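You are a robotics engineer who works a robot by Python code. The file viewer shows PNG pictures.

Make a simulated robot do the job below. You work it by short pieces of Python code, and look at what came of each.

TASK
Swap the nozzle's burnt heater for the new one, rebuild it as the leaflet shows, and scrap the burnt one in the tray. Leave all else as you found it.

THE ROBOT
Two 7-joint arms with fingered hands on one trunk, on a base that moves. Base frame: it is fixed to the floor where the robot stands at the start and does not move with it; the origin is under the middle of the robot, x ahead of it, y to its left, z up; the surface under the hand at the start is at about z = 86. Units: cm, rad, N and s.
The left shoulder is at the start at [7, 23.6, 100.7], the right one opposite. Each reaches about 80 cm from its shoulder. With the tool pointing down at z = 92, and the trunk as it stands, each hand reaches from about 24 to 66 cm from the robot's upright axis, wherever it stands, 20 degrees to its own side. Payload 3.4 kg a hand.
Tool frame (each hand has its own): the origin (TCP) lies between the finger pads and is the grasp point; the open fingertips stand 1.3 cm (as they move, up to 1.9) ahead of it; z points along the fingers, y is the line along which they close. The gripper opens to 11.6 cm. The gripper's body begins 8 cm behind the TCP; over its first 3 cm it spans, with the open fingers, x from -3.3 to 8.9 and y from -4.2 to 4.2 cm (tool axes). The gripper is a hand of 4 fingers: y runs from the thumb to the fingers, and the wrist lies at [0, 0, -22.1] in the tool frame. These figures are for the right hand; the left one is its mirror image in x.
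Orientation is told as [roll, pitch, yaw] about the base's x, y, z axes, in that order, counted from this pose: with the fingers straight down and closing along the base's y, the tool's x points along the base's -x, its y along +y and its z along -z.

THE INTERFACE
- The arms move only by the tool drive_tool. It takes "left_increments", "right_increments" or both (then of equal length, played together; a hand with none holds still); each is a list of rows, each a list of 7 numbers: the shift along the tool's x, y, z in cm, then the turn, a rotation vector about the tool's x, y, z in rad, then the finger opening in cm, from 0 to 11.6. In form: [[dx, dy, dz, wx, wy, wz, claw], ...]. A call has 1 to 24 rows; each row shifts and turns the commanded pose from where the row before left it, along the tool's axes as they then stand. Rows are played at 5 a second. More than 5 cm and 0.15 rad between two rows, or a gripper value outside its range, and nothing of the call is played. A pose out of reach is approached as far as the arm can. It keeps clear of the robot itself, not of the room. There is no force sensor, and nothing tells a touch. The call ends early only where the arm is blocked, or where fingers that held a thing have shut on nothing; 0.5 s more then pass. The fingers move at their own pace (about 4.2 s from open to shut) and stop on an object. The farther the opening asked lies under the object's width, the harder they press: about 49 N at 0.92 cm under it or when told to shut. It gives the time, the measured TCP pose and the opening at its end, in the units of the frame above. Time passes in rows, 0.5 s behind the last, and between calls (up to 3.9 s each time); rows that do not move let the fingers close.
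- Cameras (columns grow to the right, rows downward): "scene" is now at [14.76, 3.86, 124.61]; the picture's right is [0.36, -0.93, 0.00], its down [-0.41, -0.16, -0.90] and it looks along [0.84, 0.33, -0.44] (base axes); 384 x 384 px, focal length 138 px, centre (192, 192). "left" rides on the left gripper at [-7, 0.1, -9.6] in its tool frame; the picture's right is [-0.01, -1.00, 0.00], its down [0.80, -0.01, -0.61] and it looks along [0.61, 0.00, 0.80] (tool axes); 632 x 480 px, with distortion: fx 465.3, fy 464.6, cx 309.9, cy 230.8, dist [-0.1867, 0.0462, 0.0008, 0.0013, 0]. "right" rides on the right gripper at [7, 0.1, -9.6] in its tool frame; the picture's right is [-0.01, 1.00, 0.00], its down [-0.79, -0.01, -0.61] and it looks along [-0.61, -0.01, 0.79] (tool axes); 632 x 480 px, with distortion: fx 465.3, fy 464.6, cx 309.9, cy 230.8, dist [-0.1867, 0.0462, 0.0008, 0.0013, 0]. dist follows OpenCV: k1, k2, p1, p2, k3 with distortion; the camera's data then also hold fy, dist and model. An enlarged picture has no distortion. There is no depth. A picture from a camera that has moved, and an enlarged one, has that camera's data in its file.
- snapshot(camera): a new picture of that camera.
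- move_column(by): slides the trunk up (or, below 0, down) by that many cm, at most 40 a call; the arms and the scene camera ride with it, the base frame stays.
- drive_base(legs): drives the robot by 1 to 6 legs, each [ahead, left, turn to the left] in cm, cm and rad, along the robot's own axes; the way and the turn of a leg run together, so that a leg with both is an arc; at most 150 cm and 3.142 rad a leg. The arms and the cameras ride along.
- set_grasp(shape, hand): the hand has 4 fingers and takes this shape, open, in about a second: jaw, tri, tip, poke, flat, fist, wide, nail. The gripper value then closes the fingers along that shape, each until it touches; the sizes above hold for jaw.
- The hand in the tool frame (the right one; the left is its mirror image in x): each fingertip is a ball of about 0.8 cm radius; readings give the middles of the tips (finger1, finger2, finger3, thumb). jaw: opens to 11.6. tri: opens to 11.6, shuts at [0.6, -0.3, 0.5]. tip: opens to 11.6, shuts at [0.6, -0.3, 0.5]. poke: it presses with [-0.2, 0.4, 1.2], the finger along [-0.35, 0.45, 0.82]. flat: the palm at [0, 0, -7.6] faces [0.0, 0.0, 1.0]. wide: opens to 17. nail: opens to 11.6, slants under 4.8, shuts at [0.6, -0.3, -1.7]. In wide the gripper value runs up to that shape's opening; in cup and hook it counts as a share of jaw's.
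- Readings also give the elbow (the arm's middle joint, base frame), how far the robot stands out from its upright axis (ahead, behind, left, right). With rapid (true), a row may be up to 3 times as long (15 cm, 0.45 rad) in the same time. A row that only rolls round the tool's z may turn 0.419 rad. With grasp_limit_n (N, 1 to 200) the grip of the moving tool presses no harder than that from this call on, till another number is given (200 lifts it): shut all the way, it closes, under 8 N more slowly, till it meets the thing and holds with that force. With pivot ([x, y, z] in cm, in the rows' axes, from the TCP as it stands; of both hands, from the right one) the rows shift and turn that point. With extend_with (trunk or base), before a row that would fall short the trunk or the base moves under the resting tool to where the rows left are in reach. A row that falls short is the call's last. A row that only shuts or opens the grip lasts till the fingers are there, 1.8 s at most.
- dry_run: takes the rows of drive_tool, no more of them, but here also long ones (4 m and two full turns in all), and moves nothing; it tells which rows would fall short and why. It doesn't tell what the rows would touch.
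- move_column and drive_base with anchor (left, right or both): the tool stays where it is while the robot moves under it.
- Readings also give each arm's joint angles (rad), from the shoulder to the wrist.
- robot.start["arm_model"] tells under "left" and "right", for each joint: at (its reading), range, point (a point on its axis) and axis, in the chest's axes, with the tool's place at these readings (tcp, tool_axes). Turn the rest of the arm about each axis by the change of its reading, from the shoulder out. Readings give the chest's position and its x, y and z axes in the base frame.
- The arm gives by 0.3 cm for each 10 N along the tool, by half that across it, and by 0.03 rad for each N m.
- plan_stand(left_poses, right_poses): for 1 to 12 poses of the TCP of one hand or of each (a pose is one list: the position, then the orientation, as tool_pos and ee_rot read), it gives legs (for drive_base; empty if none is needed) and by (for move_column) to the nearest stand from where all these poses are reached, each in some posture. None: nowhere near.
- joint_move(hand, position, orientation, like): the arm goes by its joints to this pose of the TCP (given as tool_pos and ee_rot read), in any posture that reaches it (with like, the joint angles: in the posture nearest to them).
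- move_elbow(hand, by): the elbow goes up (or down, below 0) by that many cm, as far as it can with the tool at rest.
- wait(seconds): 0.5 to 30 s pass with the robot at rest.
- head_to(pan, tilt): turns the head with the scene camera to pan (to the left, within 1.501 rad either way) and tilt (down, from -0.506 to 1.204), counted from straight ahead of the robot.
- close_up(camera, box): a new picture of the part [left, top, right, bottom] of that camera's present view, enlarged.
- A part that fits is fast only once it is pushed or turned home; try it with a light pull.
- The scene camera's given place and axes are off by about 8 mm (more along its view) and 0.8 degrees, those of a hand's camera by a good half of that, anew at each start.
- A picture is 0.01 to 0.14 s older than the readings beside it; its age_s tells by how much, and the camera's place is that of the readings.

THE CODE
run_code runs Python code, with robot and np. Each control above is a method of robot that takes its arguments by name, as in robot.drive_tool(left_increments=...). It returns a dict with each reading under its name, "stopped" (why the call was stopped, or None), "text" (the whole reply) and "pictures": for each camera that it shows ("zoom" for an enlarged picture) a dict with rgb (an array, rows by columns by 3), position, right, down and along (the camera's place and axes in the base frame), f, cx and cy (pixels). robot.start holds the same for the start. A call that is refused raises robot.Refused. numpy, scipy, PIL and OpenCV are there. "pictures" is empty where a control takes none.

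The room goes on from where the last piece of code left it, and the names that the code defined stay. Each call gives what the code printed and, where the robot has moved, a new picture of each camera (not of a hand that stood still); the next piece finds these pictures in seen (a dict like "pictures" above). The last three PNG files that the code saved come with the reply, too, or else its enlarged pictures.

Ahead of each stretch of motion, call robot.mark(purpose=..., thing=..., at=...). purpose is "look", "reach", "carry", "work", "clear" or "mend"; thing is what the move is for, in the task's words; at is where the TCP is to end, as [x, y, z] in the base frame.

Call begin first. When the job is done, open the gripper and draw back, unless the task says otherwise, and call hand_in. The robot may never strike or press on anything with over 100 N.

Request:
begin()

```text
The code runs in /workdir/runs/start0.
time: 0.0
left_tool_pos: [43.21, 38.08, 105.03]
left_ee_rot: [-0.001, 0.003, -0.001]
left_grip_width: 11.58
left_shape: jaw
left_fingertips: [[-1.88, 6.52, 0.47], [1.89, 6.66, 0.41], [1.84, -6.61, 0.52], [-1.95, -6.61, 0.52]]
left_joint angles: [2.543, 1.035, -2.039, 1.449, 1.993, -2.012, 1.965]
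left_elbow: [17.24, 45.87, 113.42]
right_tool_pos: [47.26, -3.32, 113.15]
right_ee_rot: [0.0, -0.001, 0.0]
right_grip_width: 11.6
right_shape: jaw
right_fingertips: [[1.97, 6.55, 0.49], [-1.88, 6.58, 0.48], [-1.86, -6.57, 0.49], [1.92, -6.62, 0.54]]
right_joint angles: [2.424, -0.047, -1.963, 0.651, 2.424, -2.007, -0.85]
right_elbow: [25.69, -19.67, 120.27]
trunk travel left (down, up): [-51.4, 42.6]
robot x, y, heading: [-0.19, 0.03, 0.003]
stands out: [52.9, 26.3, 52.8, 29.4]
chest position: [0.15, 0.15, 100.74]
chest axes: [[1.0, 0.0, -0.0026], [0.0, 1.0, -0.0014], [0.0026, 0.0014, 1.0]]
head pan, tilt: [0.372, 0.45]
at 0 s; pictures: scene, right, left
```

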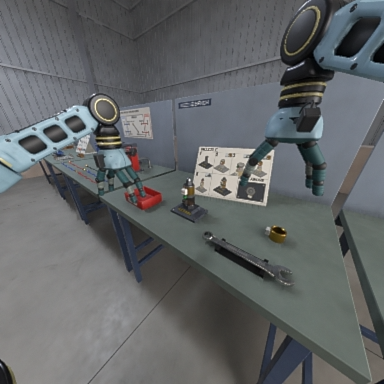

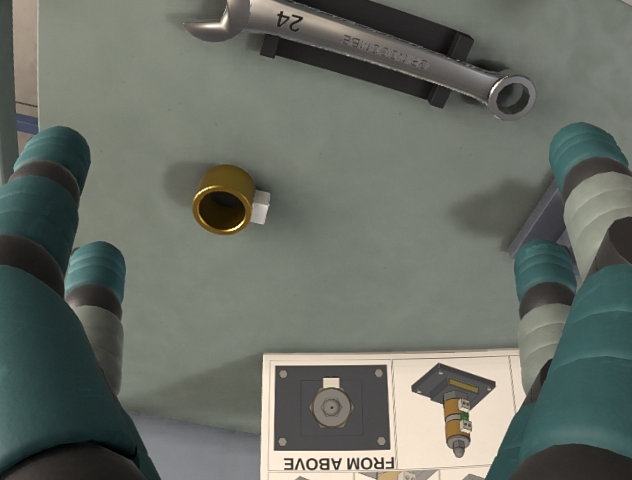

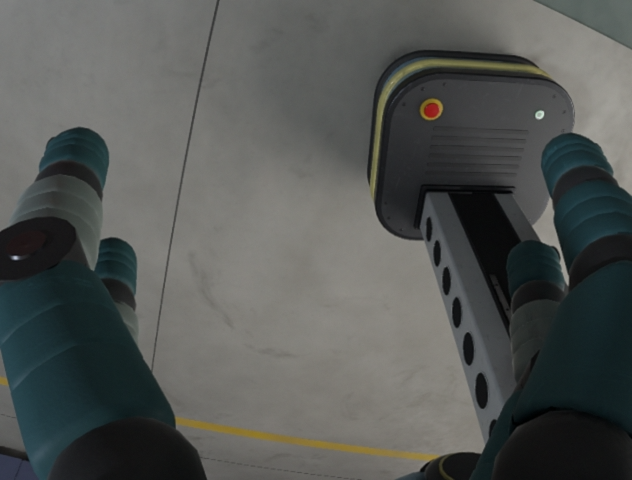

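```python
from PIL import Image
import json
print({k:(v if k not in('pictures',) else None) for k,v in robot.start.items() if k!='text'})
def save(p,name,scale=1):
    im=Image.fromarray(p['rgb'] if isinstance(p,dict) else p)
    if scale!=1: im=im.resize((int(im.width*scale),int(im.height*scale)),Image.LANCZOS)
    im.save(name)
r=robot.close_up(camera='scene',box=[190,135,280,225]); z1=r['pictures']['zoom']; save(z1,'a.png'); print(r['text']); print({k:v for k,v in z1.items() if k!='rgb'}, z1['rgb'].shape)
r=robot.close_up(camera='scene',box=[158,168,222,232]); z2=r['pictures']['zoom']; save(z2,'b.png')
r=robot.close_up(camera='scene',box=[110,130,330,350]); z3=r['pictures']['zoom']; save(z3,'c.png')
```

```text
{'stopped': None, 'time': 0.0, 'left_tool_pos': [43.21, 38.08, 105.03], 'left_ee_rot': [-0.001, 0.003, -0.001], 'left_grip_width': 11.58, 'left_shape': 'jaw', 'left_fingertips': [[-1.88, 6.52, 0.47], [1.89, 6.66, 0.41], [1.84, -6.61, 0.52], [-1.95, -6.61, 0.52]], 'left_joint angles': [2.543, 1.035, -2.039, 1.449, 1.993, -2.012, 1.965], 'left_elbow': [17.24, 45.87, 113.42], 'right_tool_pos': [47.26, -3.32, 113.15], 'right_ee_rot': [0.0, -0.001, 0.0], 'right_grip_width': 11.6, 'right_shape': 'jaw', 'right_fingertips': [[1.97, 6.55, 0.49], [-1.88, 6.58, 0.48], [-1.86, -6.57, 0.49], [1.92, -6.62, 0.54]], 'right_joint angles': [2.424, -0.047, -1.963, 0.651, 2.424, -2.007, -0.85], 'right_elbow': [25.69, -19.67, 120.27], 'trunk travel left (down, up)': [-51.4, 42.6], 'robot x, y, heading': [-0.19, 0.03, 0.003], 'stands out': [52.9, 26.3, 52.8, 29.4], 'chest position': [0.15, 0.15, 100.74], 'chest axes': [[1.0, 0.0, -0.0026], [0.0, 1.0, -0.0014], [0.0026, 0.0014, 1.0]], 'head pan, tilt': [0.372, 0.45], 'pictures': None, 'arm_model': {'left': {'at': [2.54225, 1.03481,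 -2.0382, 1.44793, 1.99386, -2.01236, 1.96454], 'range': [[-1.15192, 2.96706], [-0.40143, 2.56563], [-2.56563, 2.56563], [0.03491, 2.51327], [-2.86234, 2.86234], [-2.00713, 2.00713], [-3.00197, 3.00197]], 'point': [[6.74, 16.78, 0.05], [6.74, 23.47, 0.06], [9.1, 30.52, 3.54], [16.9, 45.66, 12.74], [25.52, 44.89, 17.99], [42.72, 37.71, 26.86], [42.74, 37.72, 21.36]], 'axis': [[0.0, -1.0, -0.0014], [-0.8272, -0.0008, 0.5619], [-0.2869, -0.8592, -0.4236], [0.5208, 0.2312, -0.8218], [-0.8331, 0.3476, -0.4302], [-0.3836, -0.9235, -0.0033], [-0.0041, -0.0018, 1.0]], 'slides': [False, False, False, False, False, False, False], 'tcp': [42.81, 37.75, 4.72], 'tool_axes': [[-1.0, 0.0, -0.0041], [0.0, 1.0, 0.0018], [0.0041, 0.0018, -1.0]]}, 'right': {'at': [2.42409, -0.04747, -1.96297, 0.65136, 2.42426, -2.00783, -0.84963], 'range': [[-1.15192, 2.96706], [-0.40143, 2.56563], [-2.56563, 2.56563], [0.03491, 2.51327], [-2.86234, 2.86234], [-2.00713, 2.00713], [-3.00197, 3.00197]], 'point': [[6.74, -17.06, 0.0], [6.74, -23.75, -0.01], [12.12, -23.37, 6.18], [25.4, -19.84, 19.82], [32.53, -16.07, 25.93], [46.53, -3.75, 34.78], [46.56, -3.74, 29.28]], 'axis': [[0.0, -1.0, -0.0014], [0.7552, 0.0009, -0.6555], [0.6548, 0.0463, 0.7544], [-0.7097, 0.381, 0.5926], [0.6783, 0.5967, 0.4287], [0.6599, -0.7513, 0.0017], [0.0056, 0.0027, -1.0]], 'slides': [False, False, False, False, False, False, False], 'tcp': [46.65, -3.69, 12.64], 'tool_axes': [[-1.0, 0.0005, -0.0056], [0.0005, 1.0, 0.0027], [0.0056, 0.0027, -1.0]]}}}
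4.27 times; it has an f, cx and cy of its own
{'position': array([ 14.76,   3.86, 124.61]), 'right': array([ 3.634e-01, -9.316e-01,  4.000e-04]), 'down': array([-0.4075, -0.1593, -0.8992]), 'along': array([ 0.8378,  0.3266, -0.4375]), 'f': 586.9, 'cx': 8.5, 'cy': 243.2, 'age_s': 0.04} (384, 384, 3)
at 0 s; pictures: a.png, b.png, c.png
```

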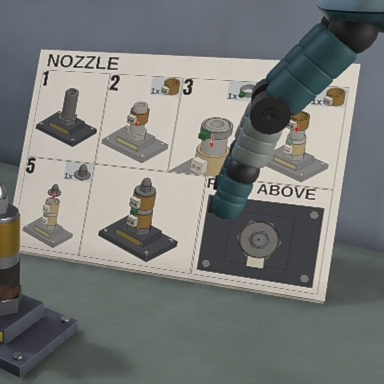

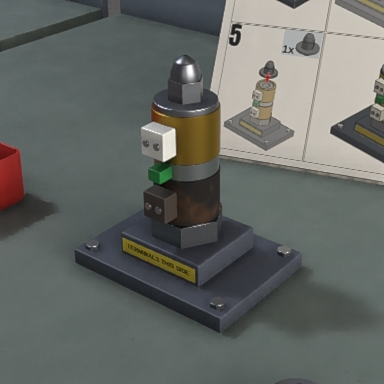

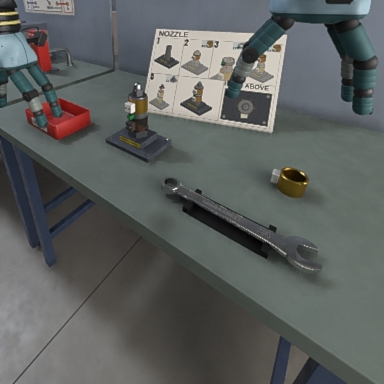

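```python
def zoom(cam,box,name=None,scale=1):
    r=robot.close_up(camera=cam,box=box); z=r['pictures']['zoom']
    if name: save(z,name,scale)
    return z
def montage(ims,name,cols=2,scale=1):
    ims=[i['rgb'] if isinstance(i,dict) else i for i in ims]
    h=max(i.shape[0] for i in ims); w=max(i.shape[1] for i in ims)
    rows=(len(ims)+cols-1)//cols
    M=np.zeros((rows*h,cols*w,3),np.uint8)
    for k,i in enumerate(ims):
        M[(k//cols)*h:(k//cols)*h+i.shape[0],(k%cols)*w:(k%cols)*w+i.shape[1]]=i
    save(M,name,scale)
montage([zoom('scene',b) for b in ([194,145,234,185],[226,145,266,185],[192,168,232,208],[230,168,270,208])],'a.png',2,1.6)
zoom('scene',[172,174,206,208],'b.png',2)
zoom('right',[250,330,530,480],'c.png',2)
```

```text
at 0 s; pictures: a.png, b.png, c.png
```

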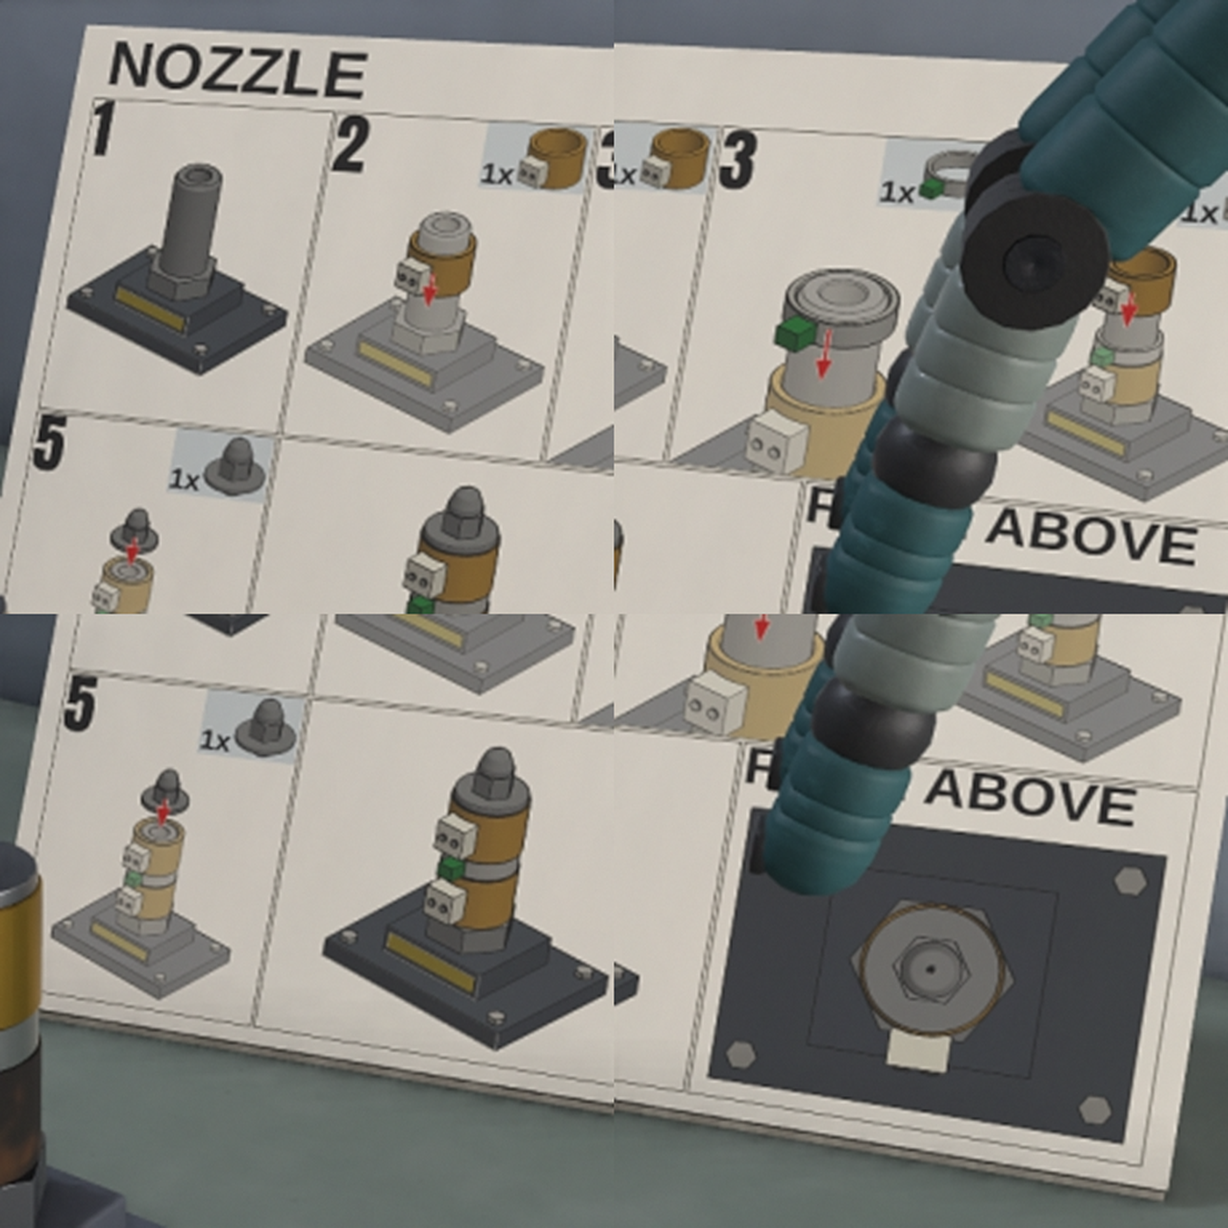

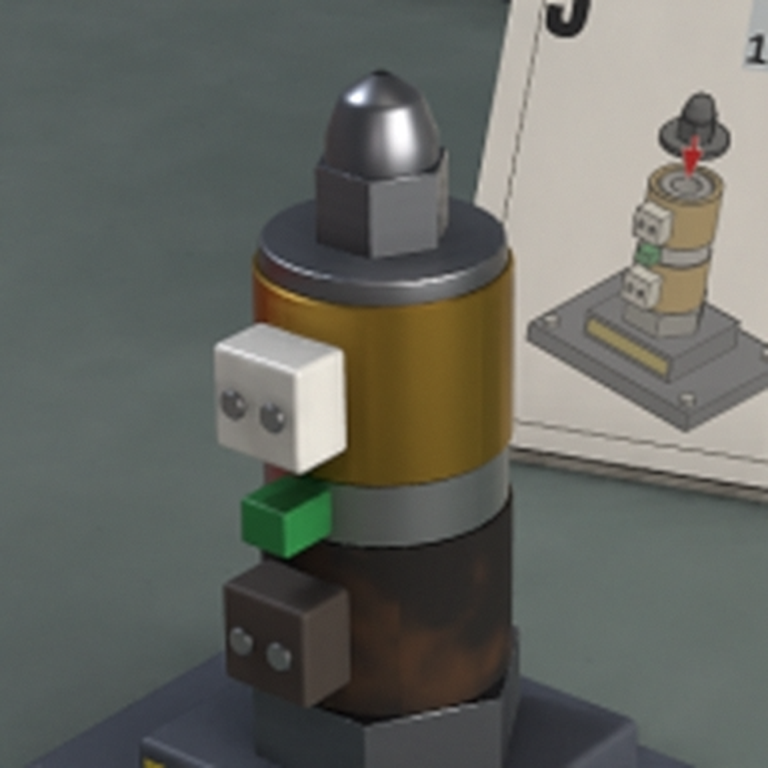

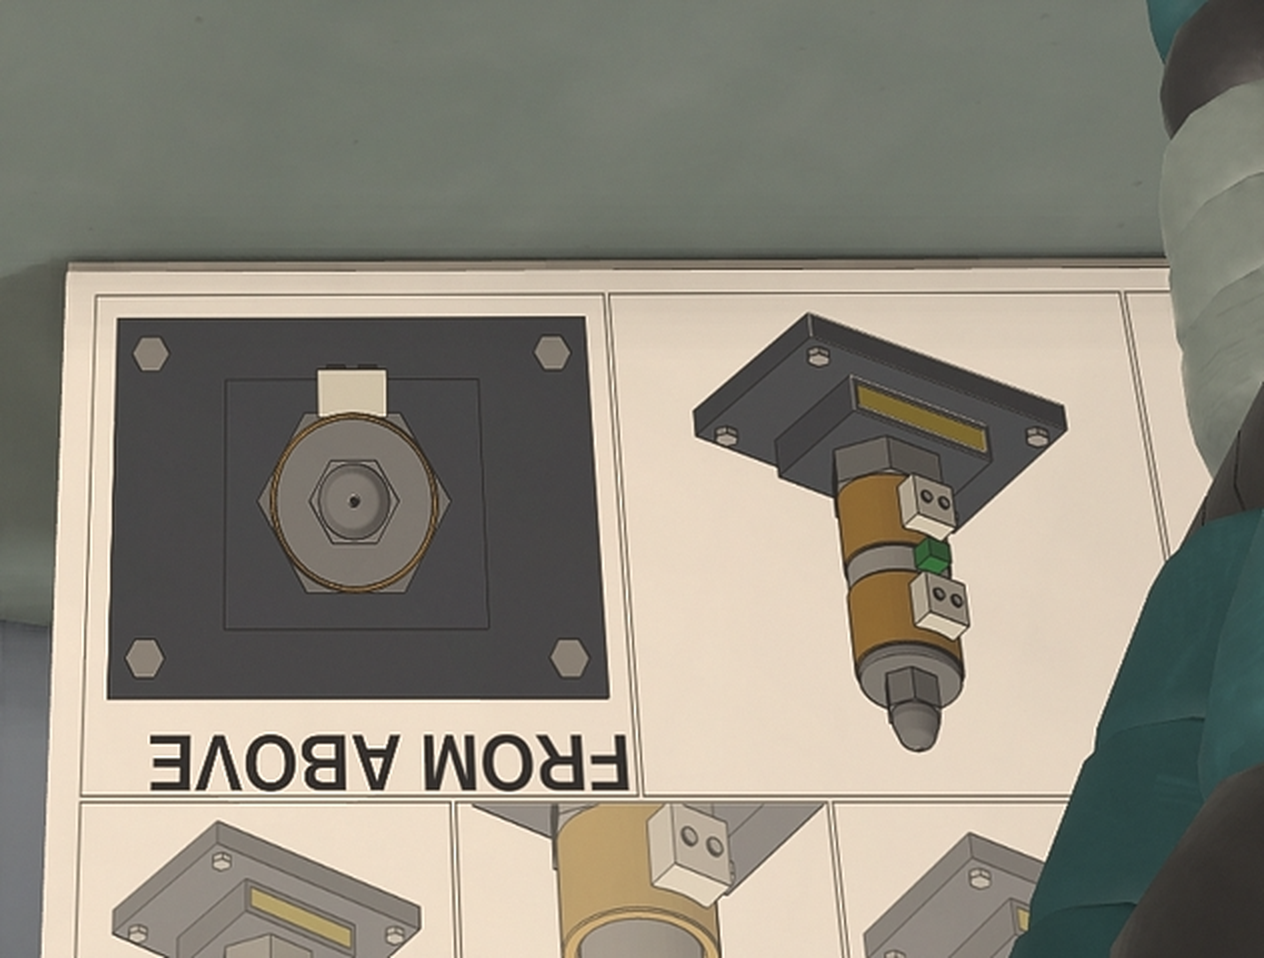

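```python
montage([zoom('scene',b) for b in ([172,82,216,126],[112,98,160,146],[118,175,168,225],[255,212,299,256])],'a.png',2,1.6)
zoom('scene',[195,205,305,315],'b.png',2.5)
zoom('right',[160,0,560,300],'c.png',2)
```

```text
at 0 s; pictures: a.png, b.png, c.png
```

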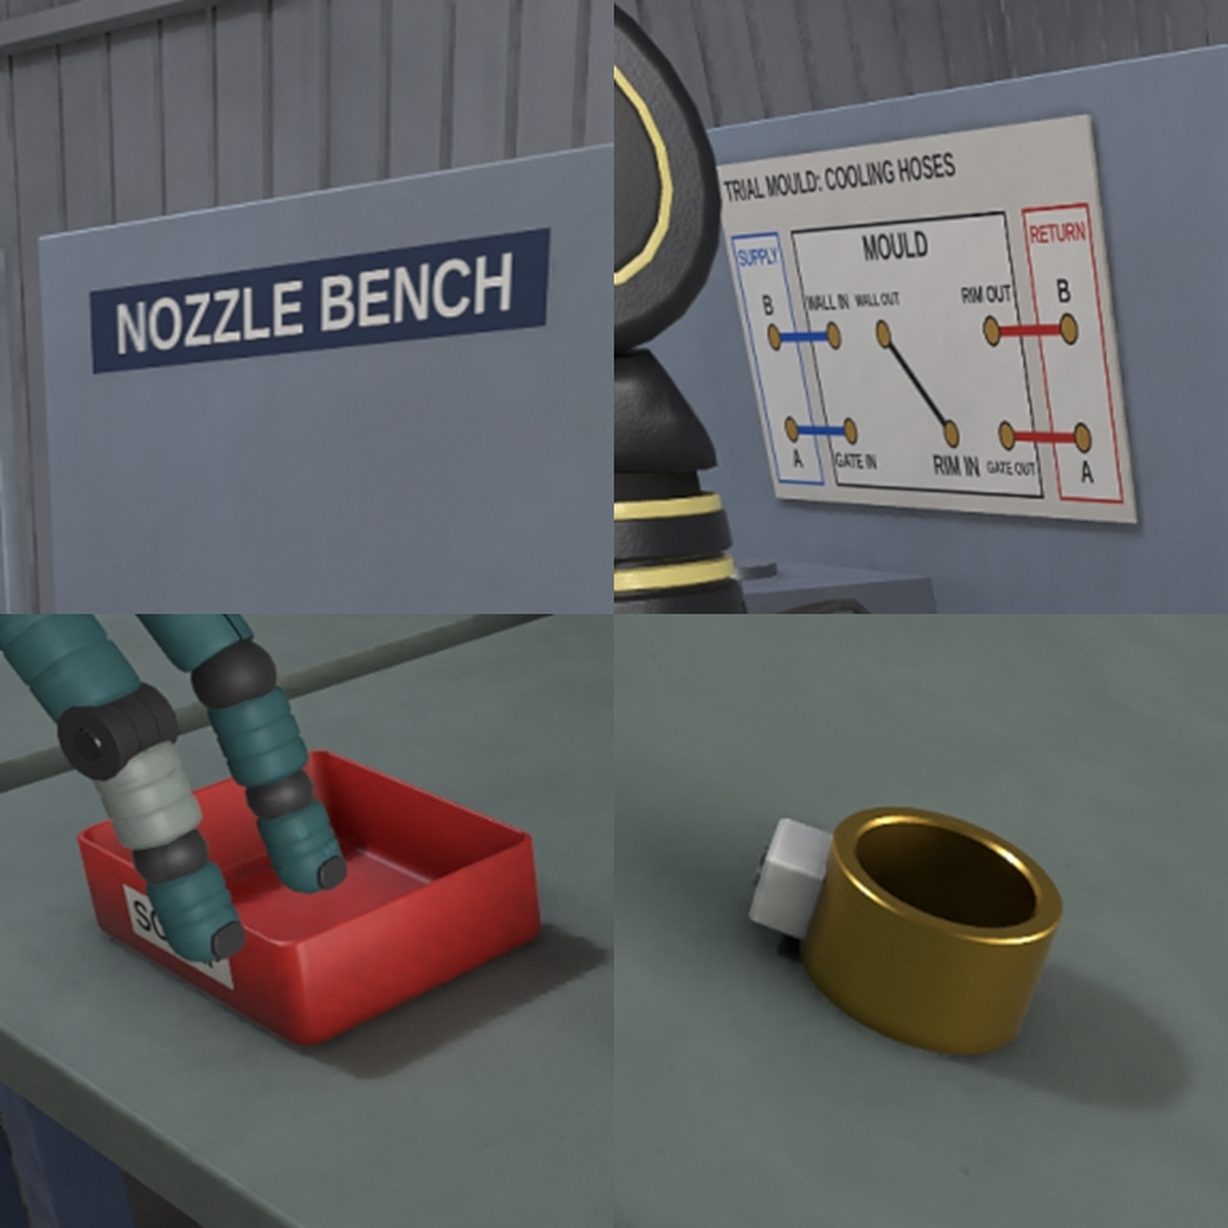

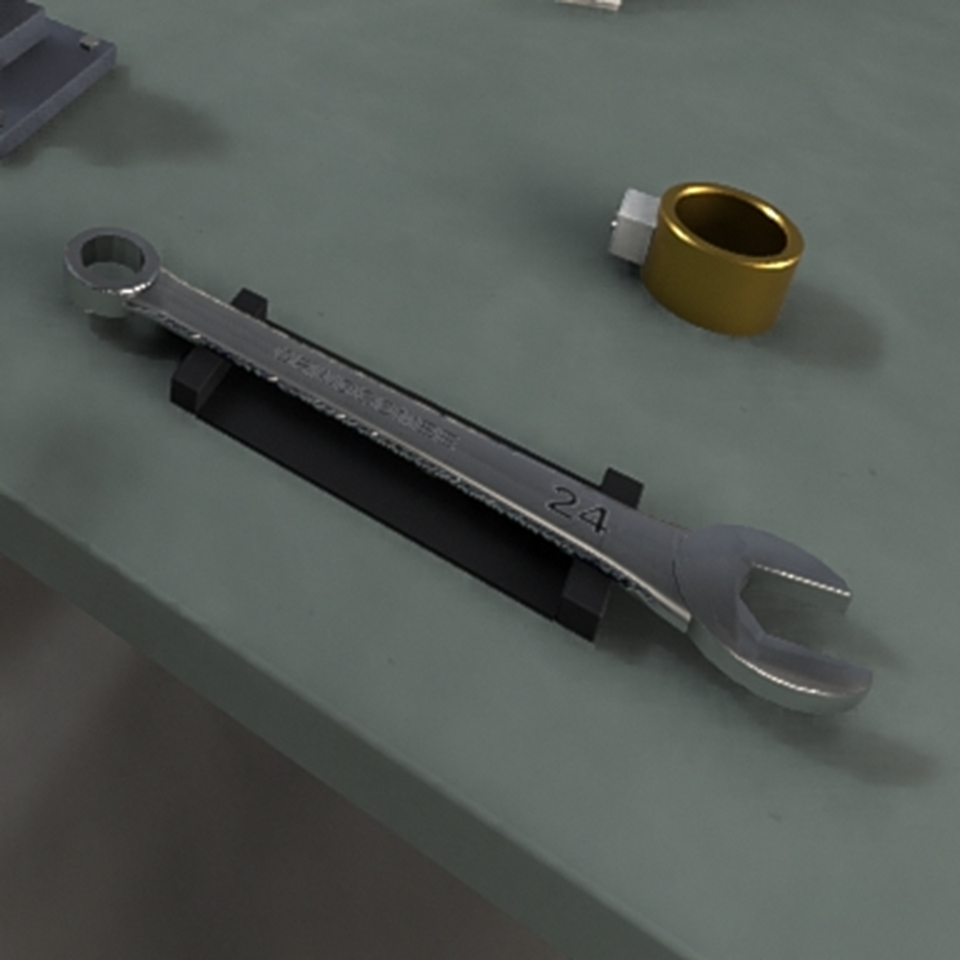

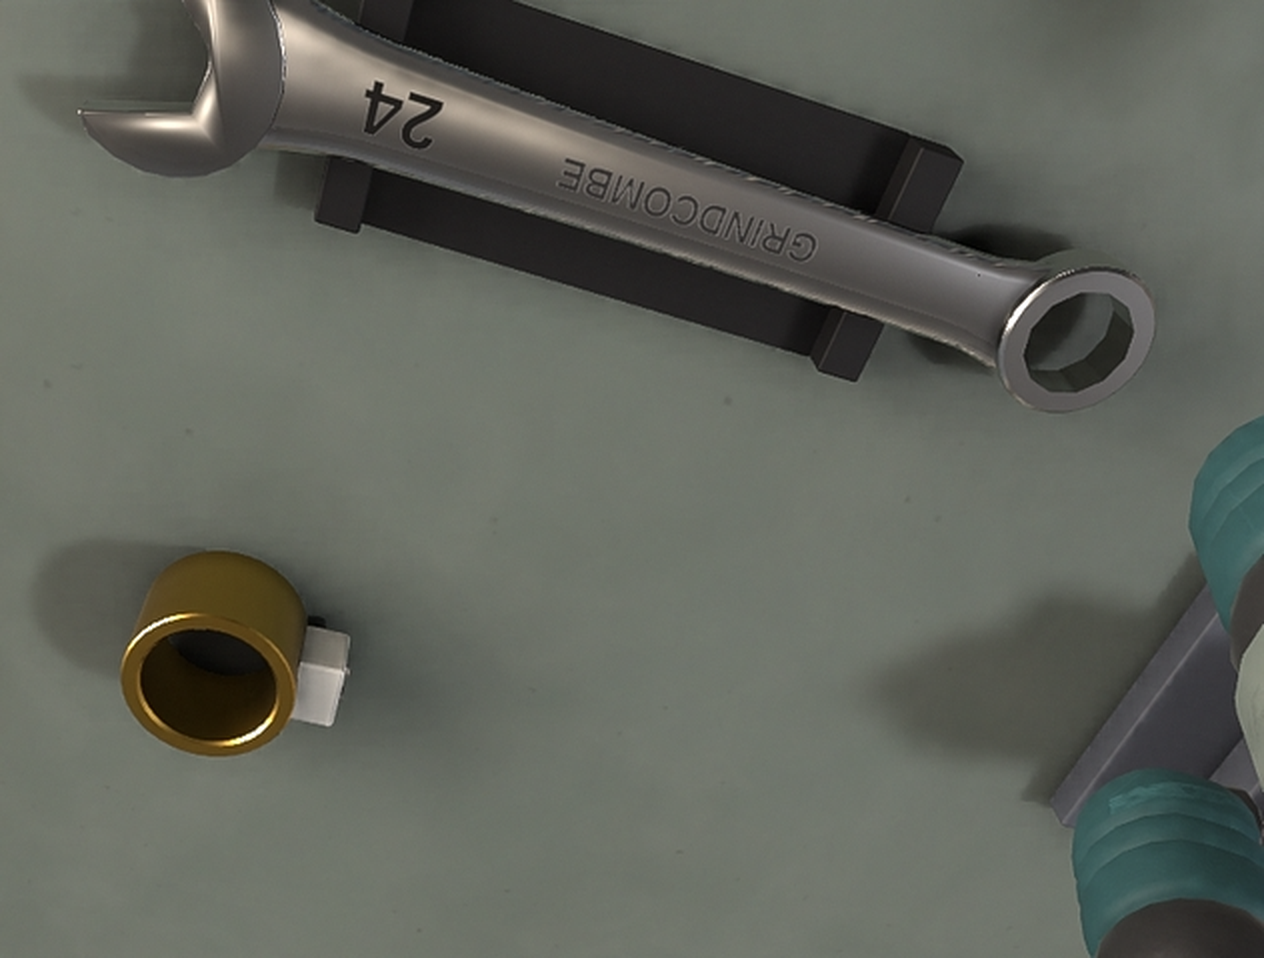

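```python
import cv2
from scipy.spatial.transform import Rotation as Rot
from scipy.optimize import least_squares
np.set_printoptions(precision=3,suppress=True)
def ray(p,u,v):
    fy=p.get('fy',p['f'])
    if p.get('dist') is not None:
        K=np.array([[p['f'],0,p['cx']],[0,fy,p['cy']],[0,0,1]])
        x,y=cv2.undistortPoints(np.array([[[u,v]]],float),K,np.array(p['dist'],float))[0,0]
    else: x,y=(u-p['cx'])/p['f'],(v-p['cy'])/fy
    d=np.array(p['along'])+x*np.array(p['right'])+y*np.array(p['down'])
    return np.array(p['position'],float),d/np.linalg.norm(d)
def onz(p,u,v,z):
    o,d=ray(p,u,v); return o+d*(z-o[2])/d[2]
def tri(*rs):
    A=np.zeros((3,3));b=np.zeros(3)
    for o,d in rs:
        M=np.eye(3)-np.outer(d,d);A+=M;b+=M@o
    X=np.linalg.solve(A,b)
    return X,[float(np.linalg.norm(np.cross(X-o,d))) for o,d in rs]
def proj(p,X):
    X=np.atleast_2d(X)-np.array(p['position'])
    x=X@np.array(p['right']);y=X@np.array(p['down']);z=X@np.array(p['along'])
    x=x/z;y=y/z
    if p.get('dist') is not None:
        k1,k2,p1,p2,k3=p['dist'];r2=x*x+y*y;k=1+k1*r2+k2*r2*r2+k3*r2**3
        x,y=x*k+2*p1*x*y+p2*(r2+2*x*x),y*k+p1*(r2+2*y*y)+2*p2*x*y
    return np.stack([p['cx']+p['f']*x,p['cy']+p.get('fy',p['f'])*y],1)
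zs=zoom('scene',[195,205,305,315]); zr=zoom('right',[160,0,560,300])
print(zr['rgb'].shape,{k:v for k,v in zr.items() if k!='rgb'})
def T(a,b): return tri(ray(zs,a[0]/2.5,a[1]/2.5),ray(zr,b[0]/2,b[1]/2))
print('heater top',T((731,224),(209,685)))
print('ring top',T((112,259),(1077,340)))
print('jaw tip',T((851,594),(80,112)))
print('rest corner',T((643,483),(315,222)))
print('rest corner2',T((245,289),(856,381)))
print('plate corner',T((116,46),(1064,826)))
S0=robot.start['pictures']['scene']; R0=robot.start['pictures']['right']
for n,(u,v) in dict(fl=(76,250),fr=(221,320),br=(301,254)).items(): print(n,onz(z2,u,v,87.2))
for n,(u,v) in dict(fl=(76,261),fr=(221,331),br=(301,265)).items(): print(n,onz(z2,u,v,86))
print('edge',onz(zs,0,492/2.5,86),onz(zs,695/2.5,384,86))
```

```text
(479, 632, 3) {'position': array([ 40.36,  -3.29, 122.65]), 'right': array([0.01 , 1.   , 0.001]), 'down': array([ 0.795, -0.008,  0.607]), 'along': array([ 0.607, -0.005, -0.795]), 'f': 668.5, 'cx': 231.8, 'cy': 371.8, 'age_s': 0.035}
heater top (array([ 63.325, -11.443,  89.475]), [0.276417521520569, 0.27641752152057236])
ring top (array([53.487, 12.731, 87.908]), [0.17914405376145856, 0.17914405376145484])
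jaw tip (array([ 47.672, -12.89 ,  87.769]), [0.30691011886443686, 0.3069101188644321])
rest corner (array([50.532, -7.465, 86.943]), [0.26909481038562605, 0.26909481038562477])
rest corner2 (array([54.967,  7.298, 86.853]), [0.25838458735397574, 0.2583845873539754])
plate corner (array([71.511, 17.455, 86.647]), [0.31937820786228954, 0.3193782078622733])
fl [64.078 34.342 87.2  ]
fr [59.847 20.116 87.2  ]
br [70.22  17.008 87.2  ]
fl [64.209 34.507 86.   ]
fr [60.097 20.196 86.   ]
br [70.426 17.    86.   ]
edge [42.502 13.648 86.   ] [36.276 -7.821 86.   ]
at 0 s; pictures: 017_zoom.png, 018_zoom.png
```

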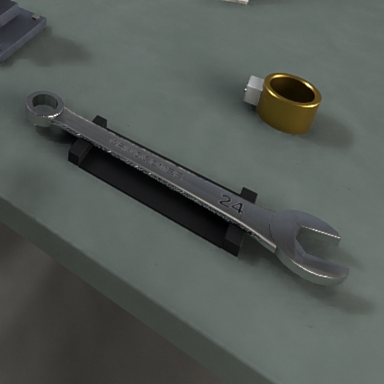

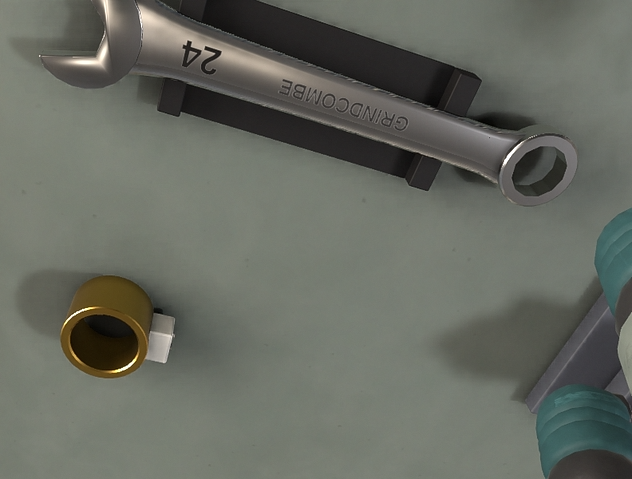

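```python
ZB=85.6
zt=zoom('scene',[118,175,168,225])
s=1.6
def tp(u,v): return (u/s,(v-614.4)/s)
hb=-0.283; nb=np.array([np.cos(hb),np.sin(hb),0]); tb=np.array([-np.sin(hb),np.cos(hb),0])
def nt(X): return np.array([X@nb,X@tb,X[2]])
for n,uv in dict(fl=(99,932),fr=(303,1047),br=(541,928)).items(): X=onz(zt,*tp(*uv),ZB); print('tray',n,X,nt(X))
def height(p,u,v,XY):
    o,d=ray(p,u,v); k=(np.array(XY[:2])-o[:2])@d[:2]/(d[:2]@d[:2]); return o+k*d
print('tray top',height(zt,*tp(298,943),onz(zt,*tp(303,1047),ZB)))
fl=onz(z2,76,261,ZB);br=onz(z2,301,265,ZB);fr=onz(z2,221,331,ZB);C=(fl+br)/2;print('noz',C,nt(C),nt(fl),nt(fr),nt(br))
zn=zoom('scene',[172,174,206,208])
for n,uv in dict(top=(380,70),hextop=(382,160),flangetop=(383,237)).items(): print(n,height(zn,uv[0]/2,uv[1]/2,C))
print('leaflet', nt(onz(z1,326,303,ZB)), nt(onz(R0,263,352,ZB)), nt(onz(R0,515,348,ZB)))
L0=robot.start['pictures']['left']
for z in (20,25,30): print(z,[onz(L0,*uv,z) for uv in [(470,72),(383,150),(572,115),(410,236)]])
for uv in [(139,281),(128,272)]: print('leg foot',nt(onz(S0,*uv,0)))
zoom('scene',[60,150,294,384],'a.png',2.5)
zoom('scene',[234,234,384,384],'b.png',2)
```

```text
tray fl [64.943 63.928 85.6  ] [44.508 79.52  85.6  ]
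tray fr [60.562 48.691 85.6  ] [44.557 63.666 85.6  ]
tray br [72.762 44.963 85.6  ] [57.312 63.492 85.6  ]
tray top [60.931 48.308 90.449]
noz [67.862 25.981 85.6  ] [57.908 43.897 85.6  ] [52.423 51.512 85.6  ] [52.47  36.468 85.6  ] [63.393 36.281 85.6  ]
top [ 67.83   26.058 103.949]
hextop [ 67.838  26.038 102.064]
flangetop [ 67.84   26.034 100.411]
leaflet [87.4   14.565 85.6  ] [87.275 15.274 85.6  ] [78.395 47.089 85.6  ]
20 [array([20.409,  4.174, 20.   ]), array([ 1.316, 20.994, 20.   ]), array([ 11.958, -22.227,  20.   ]), array([-23.559,  11.336,  20.   ])]
25 [array([21.99 ,  5.976, 25.   ]), array([ 3.906, 21.907, 25.   ]), array([ 13.985, -19.031,  25.   ]), array([-19.655,  12.759,  25.   ])]
30 [array([23.572,  7.777, 30.   ]), array([ 6.496, 22.82 , 30.   ]), array([ 16.013, -15.835,  30.   ]), array([-15.751,  14.182,  30.   ])]
leg foot [44.191 91.021  0.   ]
leg foot [ 42.72  106.602   0.   ]
at 0 s; pictures: a.png, b.png
```

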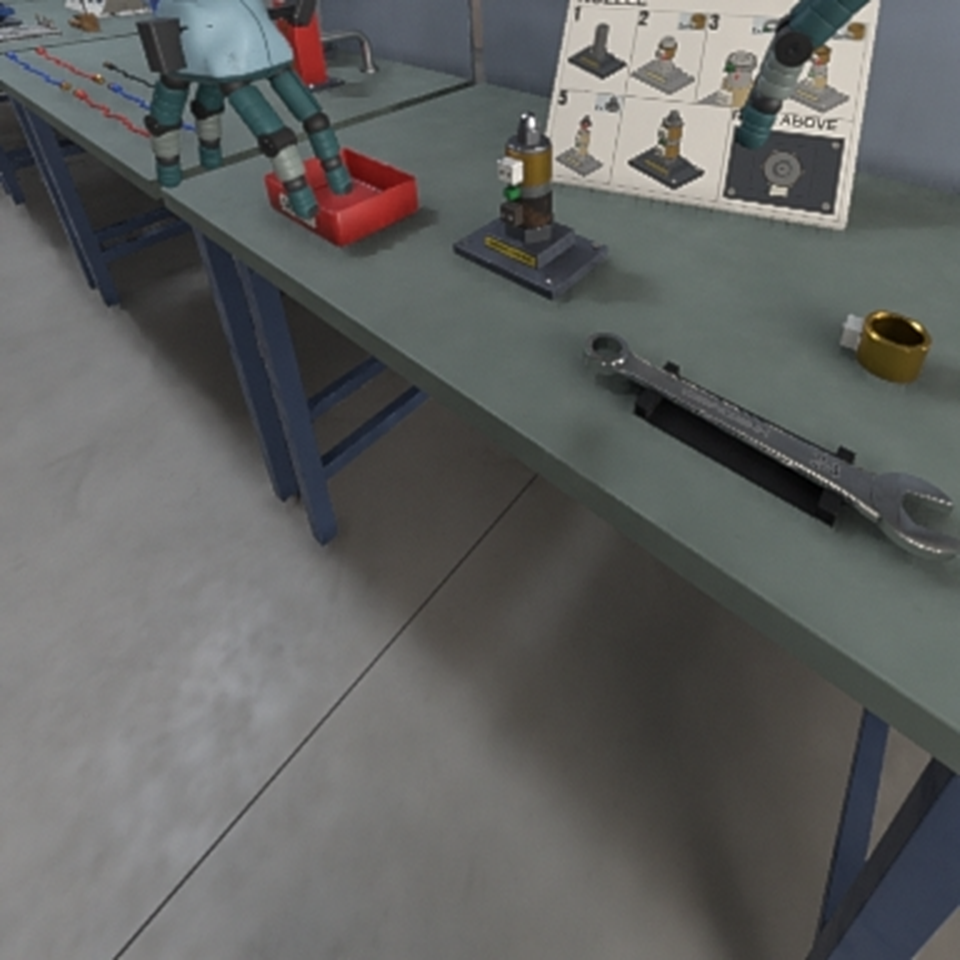

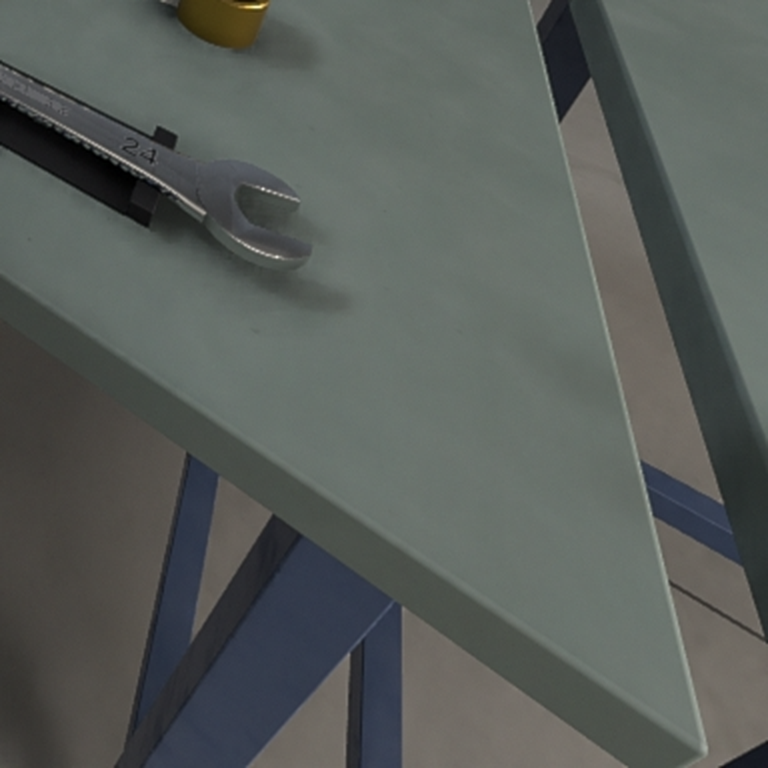

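```python
AM=robot.start['arm_model']
RD=np.array([[-1,0,0],[0,1,0],[0,0,-1.]])
def Rof(e): return Rot.from_euler('xyz',e).as_matrix()@RD
def eof(R): return Rot.from_matrix(R@RD.T).as_euler('xyz')
def fk(h,q,full=False):
    m=AM[h];R=np.eye(3);t=np.zeros(3);pts=[];axs=[]
    for i in range(7):
        a=np.array(m['axis'][i]);a/=np.linalg.norm(a);p=np.array(m['point'][i])
        pts.append(R@p+t);axs.append(R@a)
        Ri=Rot.from_rotvec(a*(q[i]-m['at'][i])).as_matrix()
        t=t+R@(p-Ri@p);R=R@Ri
    P=R@np.array(m['tcp'])+t;Rt=R@np.array(m['tool_axes']).T
    return (P,Rt,np.array(pts),np.array(axs)) if full else (P,Rt)
def ik(h,P,R,q0,it=60):
    q=np.array(q0,float);lo,hi=np.array(AM[h]['range']).T
    for _ in range(it):
        p,r,pts,axs=fk(h,q,True)
        e=np.r_[(P-p)/30,Rot.from_matrix(R@r.T).as_rotvec()]
        J=np.vstack([np.cross(axs,p-pts).T/30,axs.T])
        Ji=J.T@np.linalg.inv(J@J.T+1e-4*np.eye(6))
        u=(q-(lo+hi)/2)/((hi-lo)/2)
        dq=Ji@e+(np.eye(7)-Ji@J)@(-0.1*u**5)
        dq*=min(1,0.3/(np.abs(dq).max()+1e-9));q=np.clip(q+dq,lo,hi)
    return q,np.linalg.norm(e)
def W(n,t,z): return nb*n+tb*t+np.array([0,0,z])
def test(n0,t0,hd,zc):
    Cp=W(n0,t0,zc);Cr=Rot.from_euler('z',hd).as_matrix()
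    for h,lst in dict(left=[('tip',57.9,43.9,102),('tipup',57.9,43.9,112),('park',45,92,112)],right=[('noz',57.9,43.9,92),('nozup',57.9,43.9,110),('tray',51,70,89),('new',64,6.8,88),('span',48,14,88),('p1',60,27,88)]).items():
        for nm,n,t,z in lst:
            q,e=ik(h,Cr.T@(W(n,t,z)-Cp),Cr.T@Rof([0,0,hb]),AM[h]['at'])
            print(h,nm,q,round(e,3),nt(Cr@fk(h,q,True)[2][3]+Cp))
test(16,56,hb,125)
```

```text
left tip [ 1.735 -0.146 -1.788  1.261  1.805 -1.393  2.939] 0.0 [ 49.129  72.71  128.849]
left tipup [ 1.971 -0.153 -1.75   1.204  2.03  -1.5    2.875] 0.0 [ 47.414  72.508 135.016]
left park [ 1.638  1.779 -1.279  2.372  1.826 -1.829  2.195] 0.0 [ 19.719 106.798 125.71 ]
right noz [ 1.48   0.68  -1.81   1.886  1.409 -1.315 -0.335] 0.0 [ 45.612  17.213 122.261]
right nozup [ 1.911  0.705 -1.729  1.926  1.837 -1.545 -0.374] 0.0 [ 44.235  16.653 132.159]
right tray [ 1.298 -0.196 -1.757  1.319  1.343 -1.382 -0.01 ] 0.0 [ 47.934  40.339 117.472]
right new [ 1.251  1.166 -1.61   1.213  1.568 -1.217 -1.521] 0.0 [ 35.435   8.233 120.665]
right span [ 1.225  1.668 -1.748  2.068  1.334 -1.103 -1.117] 0.0 [ 22.715   4.748 124.421]
right p1 [ 1.298  1.084 -1.703  1.798  1.353 -1.243 -0.812] 0.0 [ 37.38    9.397 120.509]
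at 0 s; pictures: none, as the robot has not moved
```

```python
side0=[zoom('scene',[158,168,222,232]) for _ in range(3)]
st=robot.start
def upd(r,show=True):
    global st
    st=dict(st); st.update(r)
    if r.get('stopped'): print('STOPPED:',r['stopped'])
    if show: print(r['text'])
    return r
tgt=W(15.5,55,0)[:2]-np.array([-0.19,0.03]); th=hb-0.003
V=np.array([[np.sin(th)/th,-(1-np.cos(th))/th],[(1-np.cos(th))/th,np.sin(th)/th]])
v=np.linalg.solve(V,Rot.from_euler('z',-0.003).as_matrix()[:2,:2]@tgt);print(tgt,v)
robot.mark(purpose='reach',thing='nozzle',at=[67.9,26.0,112])
upd(robot.move_column(by=24),False)
side1=zoom('scene',[165,215,229,279],'a.png',2)
upd(robot.drive_base(legs=[[float(v[0]),float(v[1]),float(th)]]),False)
upd(robot.head_to(pan=-0.3,tilt=1.0))
```

```text
[30.432 48.454] [23.452 52.405]
time: 8.3
left_tool_pos: [84.19, 71.29, 129.06]
left_ee_rot: [-0.001, 0.002, -0.297]
left_grip_width: 11.58
left_shape: jaw
left_fingertips: [[-1.88, 6.52, 0.47], [1.89, 6.66, 0.41], [1.84, -6.61, 0.52], [-1.95, -6.61, 0.52]]
left_joint angles: [2.543, 1.035, -2.04, 1.447, 1.995, -2.012, 1.963]
left_elbow: [61.42, 86.51, 137.31]
right_tool_pos: [75.62, 30.57, 137.1]
right_ee_rot: [-0.003, 0.0, -0.297]
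right_grip_width: 11.6
right_shape: jaw
right_fingertips: [[1.97, 6.55, 0.49], [-1.88, 6.58, 0.48], [-1.86, -6.57, 0.49], [1.92, -6.62, 0.54]]
right_joint angles: [2.424, -0.047, -1.96, 0.651, 2.421, -2.011, -0.848]
right_elbow: [50.49, 21.15, 144.51]
trunk travel left (down, up): [-75.4, 18.6]
robot x, y, heading: [31.08, 47.44, -0.295]
stands out: [53.0, 26.3, 52.9, 29.4]
chest position: [31.77, 47.67, 124.75]
chest axes: [[0.9563, -0.2925, -0.0026], [0.2925, 0.9563, -0.0014], [0.0029, 0.0006, 1.0]]
head pan, tilt: [-0.3, 1.002]
at 8 s; pictures: scene, right, left, a.png
```

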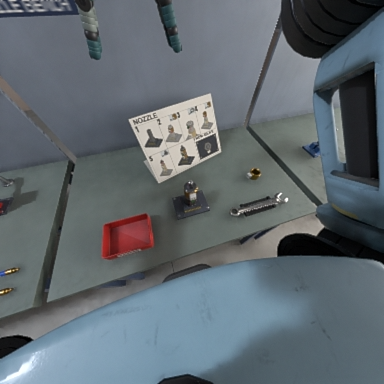

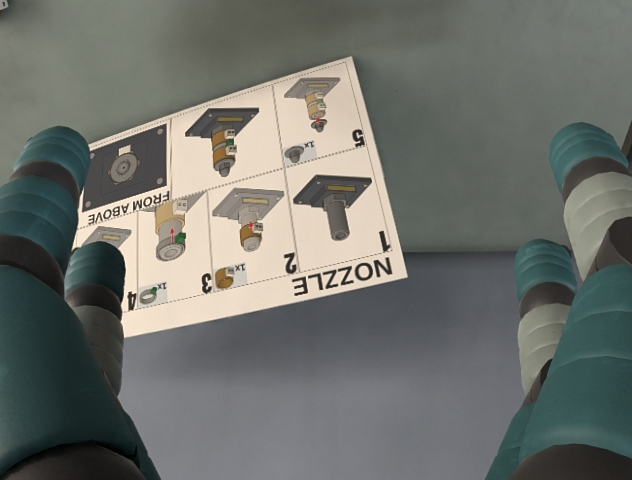

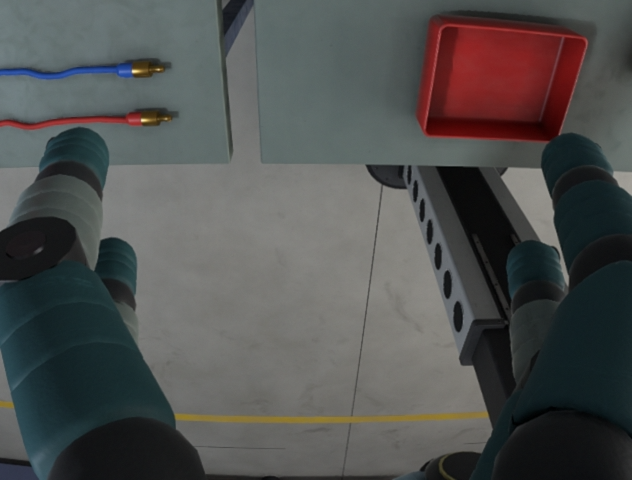

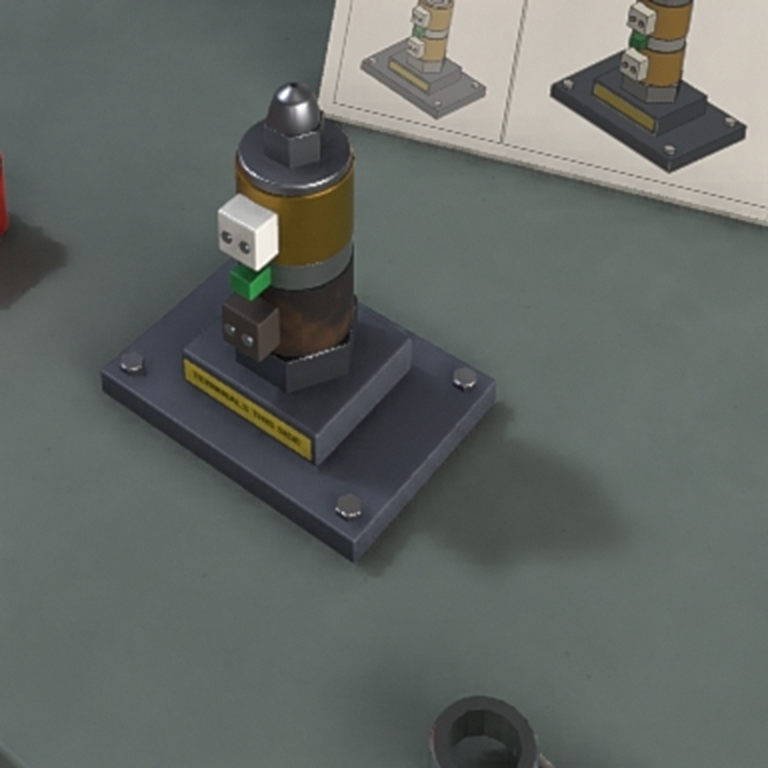

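```python
S2=seen['scene'];L2=seen['left'];R2=seen['right']
z=zoom('right',[80,50,420,340]); save(np.ascontiguousarray(z['rgb'][::-1,::-1]),'a.png',2)
z=zoom('right',[270,70,380,175]); z5=np.ascontiguousarray(z['rgb'][::-1,::-1])
montage([z5,zoom('scene',[165,90,229,154])],'b.png',2,1.5)
top2=zoom('scene',[159,168,223,232],'c.png',2.5)
print({k:v for k,v in top2.items() if k!='rgb'})
```

```text
{'position': array([ 42.89,  41.94, 143.6 ]), 'right': array([-0.562, -0.827,  0.002]), 'down': array([-0.698,  0.473, -0.537]), 'along': array([ 0.443, -0.304, -0.843]), 'f': 825.3, 'cx': 198.0, 'cy': 144.0, 'age_s': 0.028}
at 8 s; pictures: a.png, b.png, c.png
```

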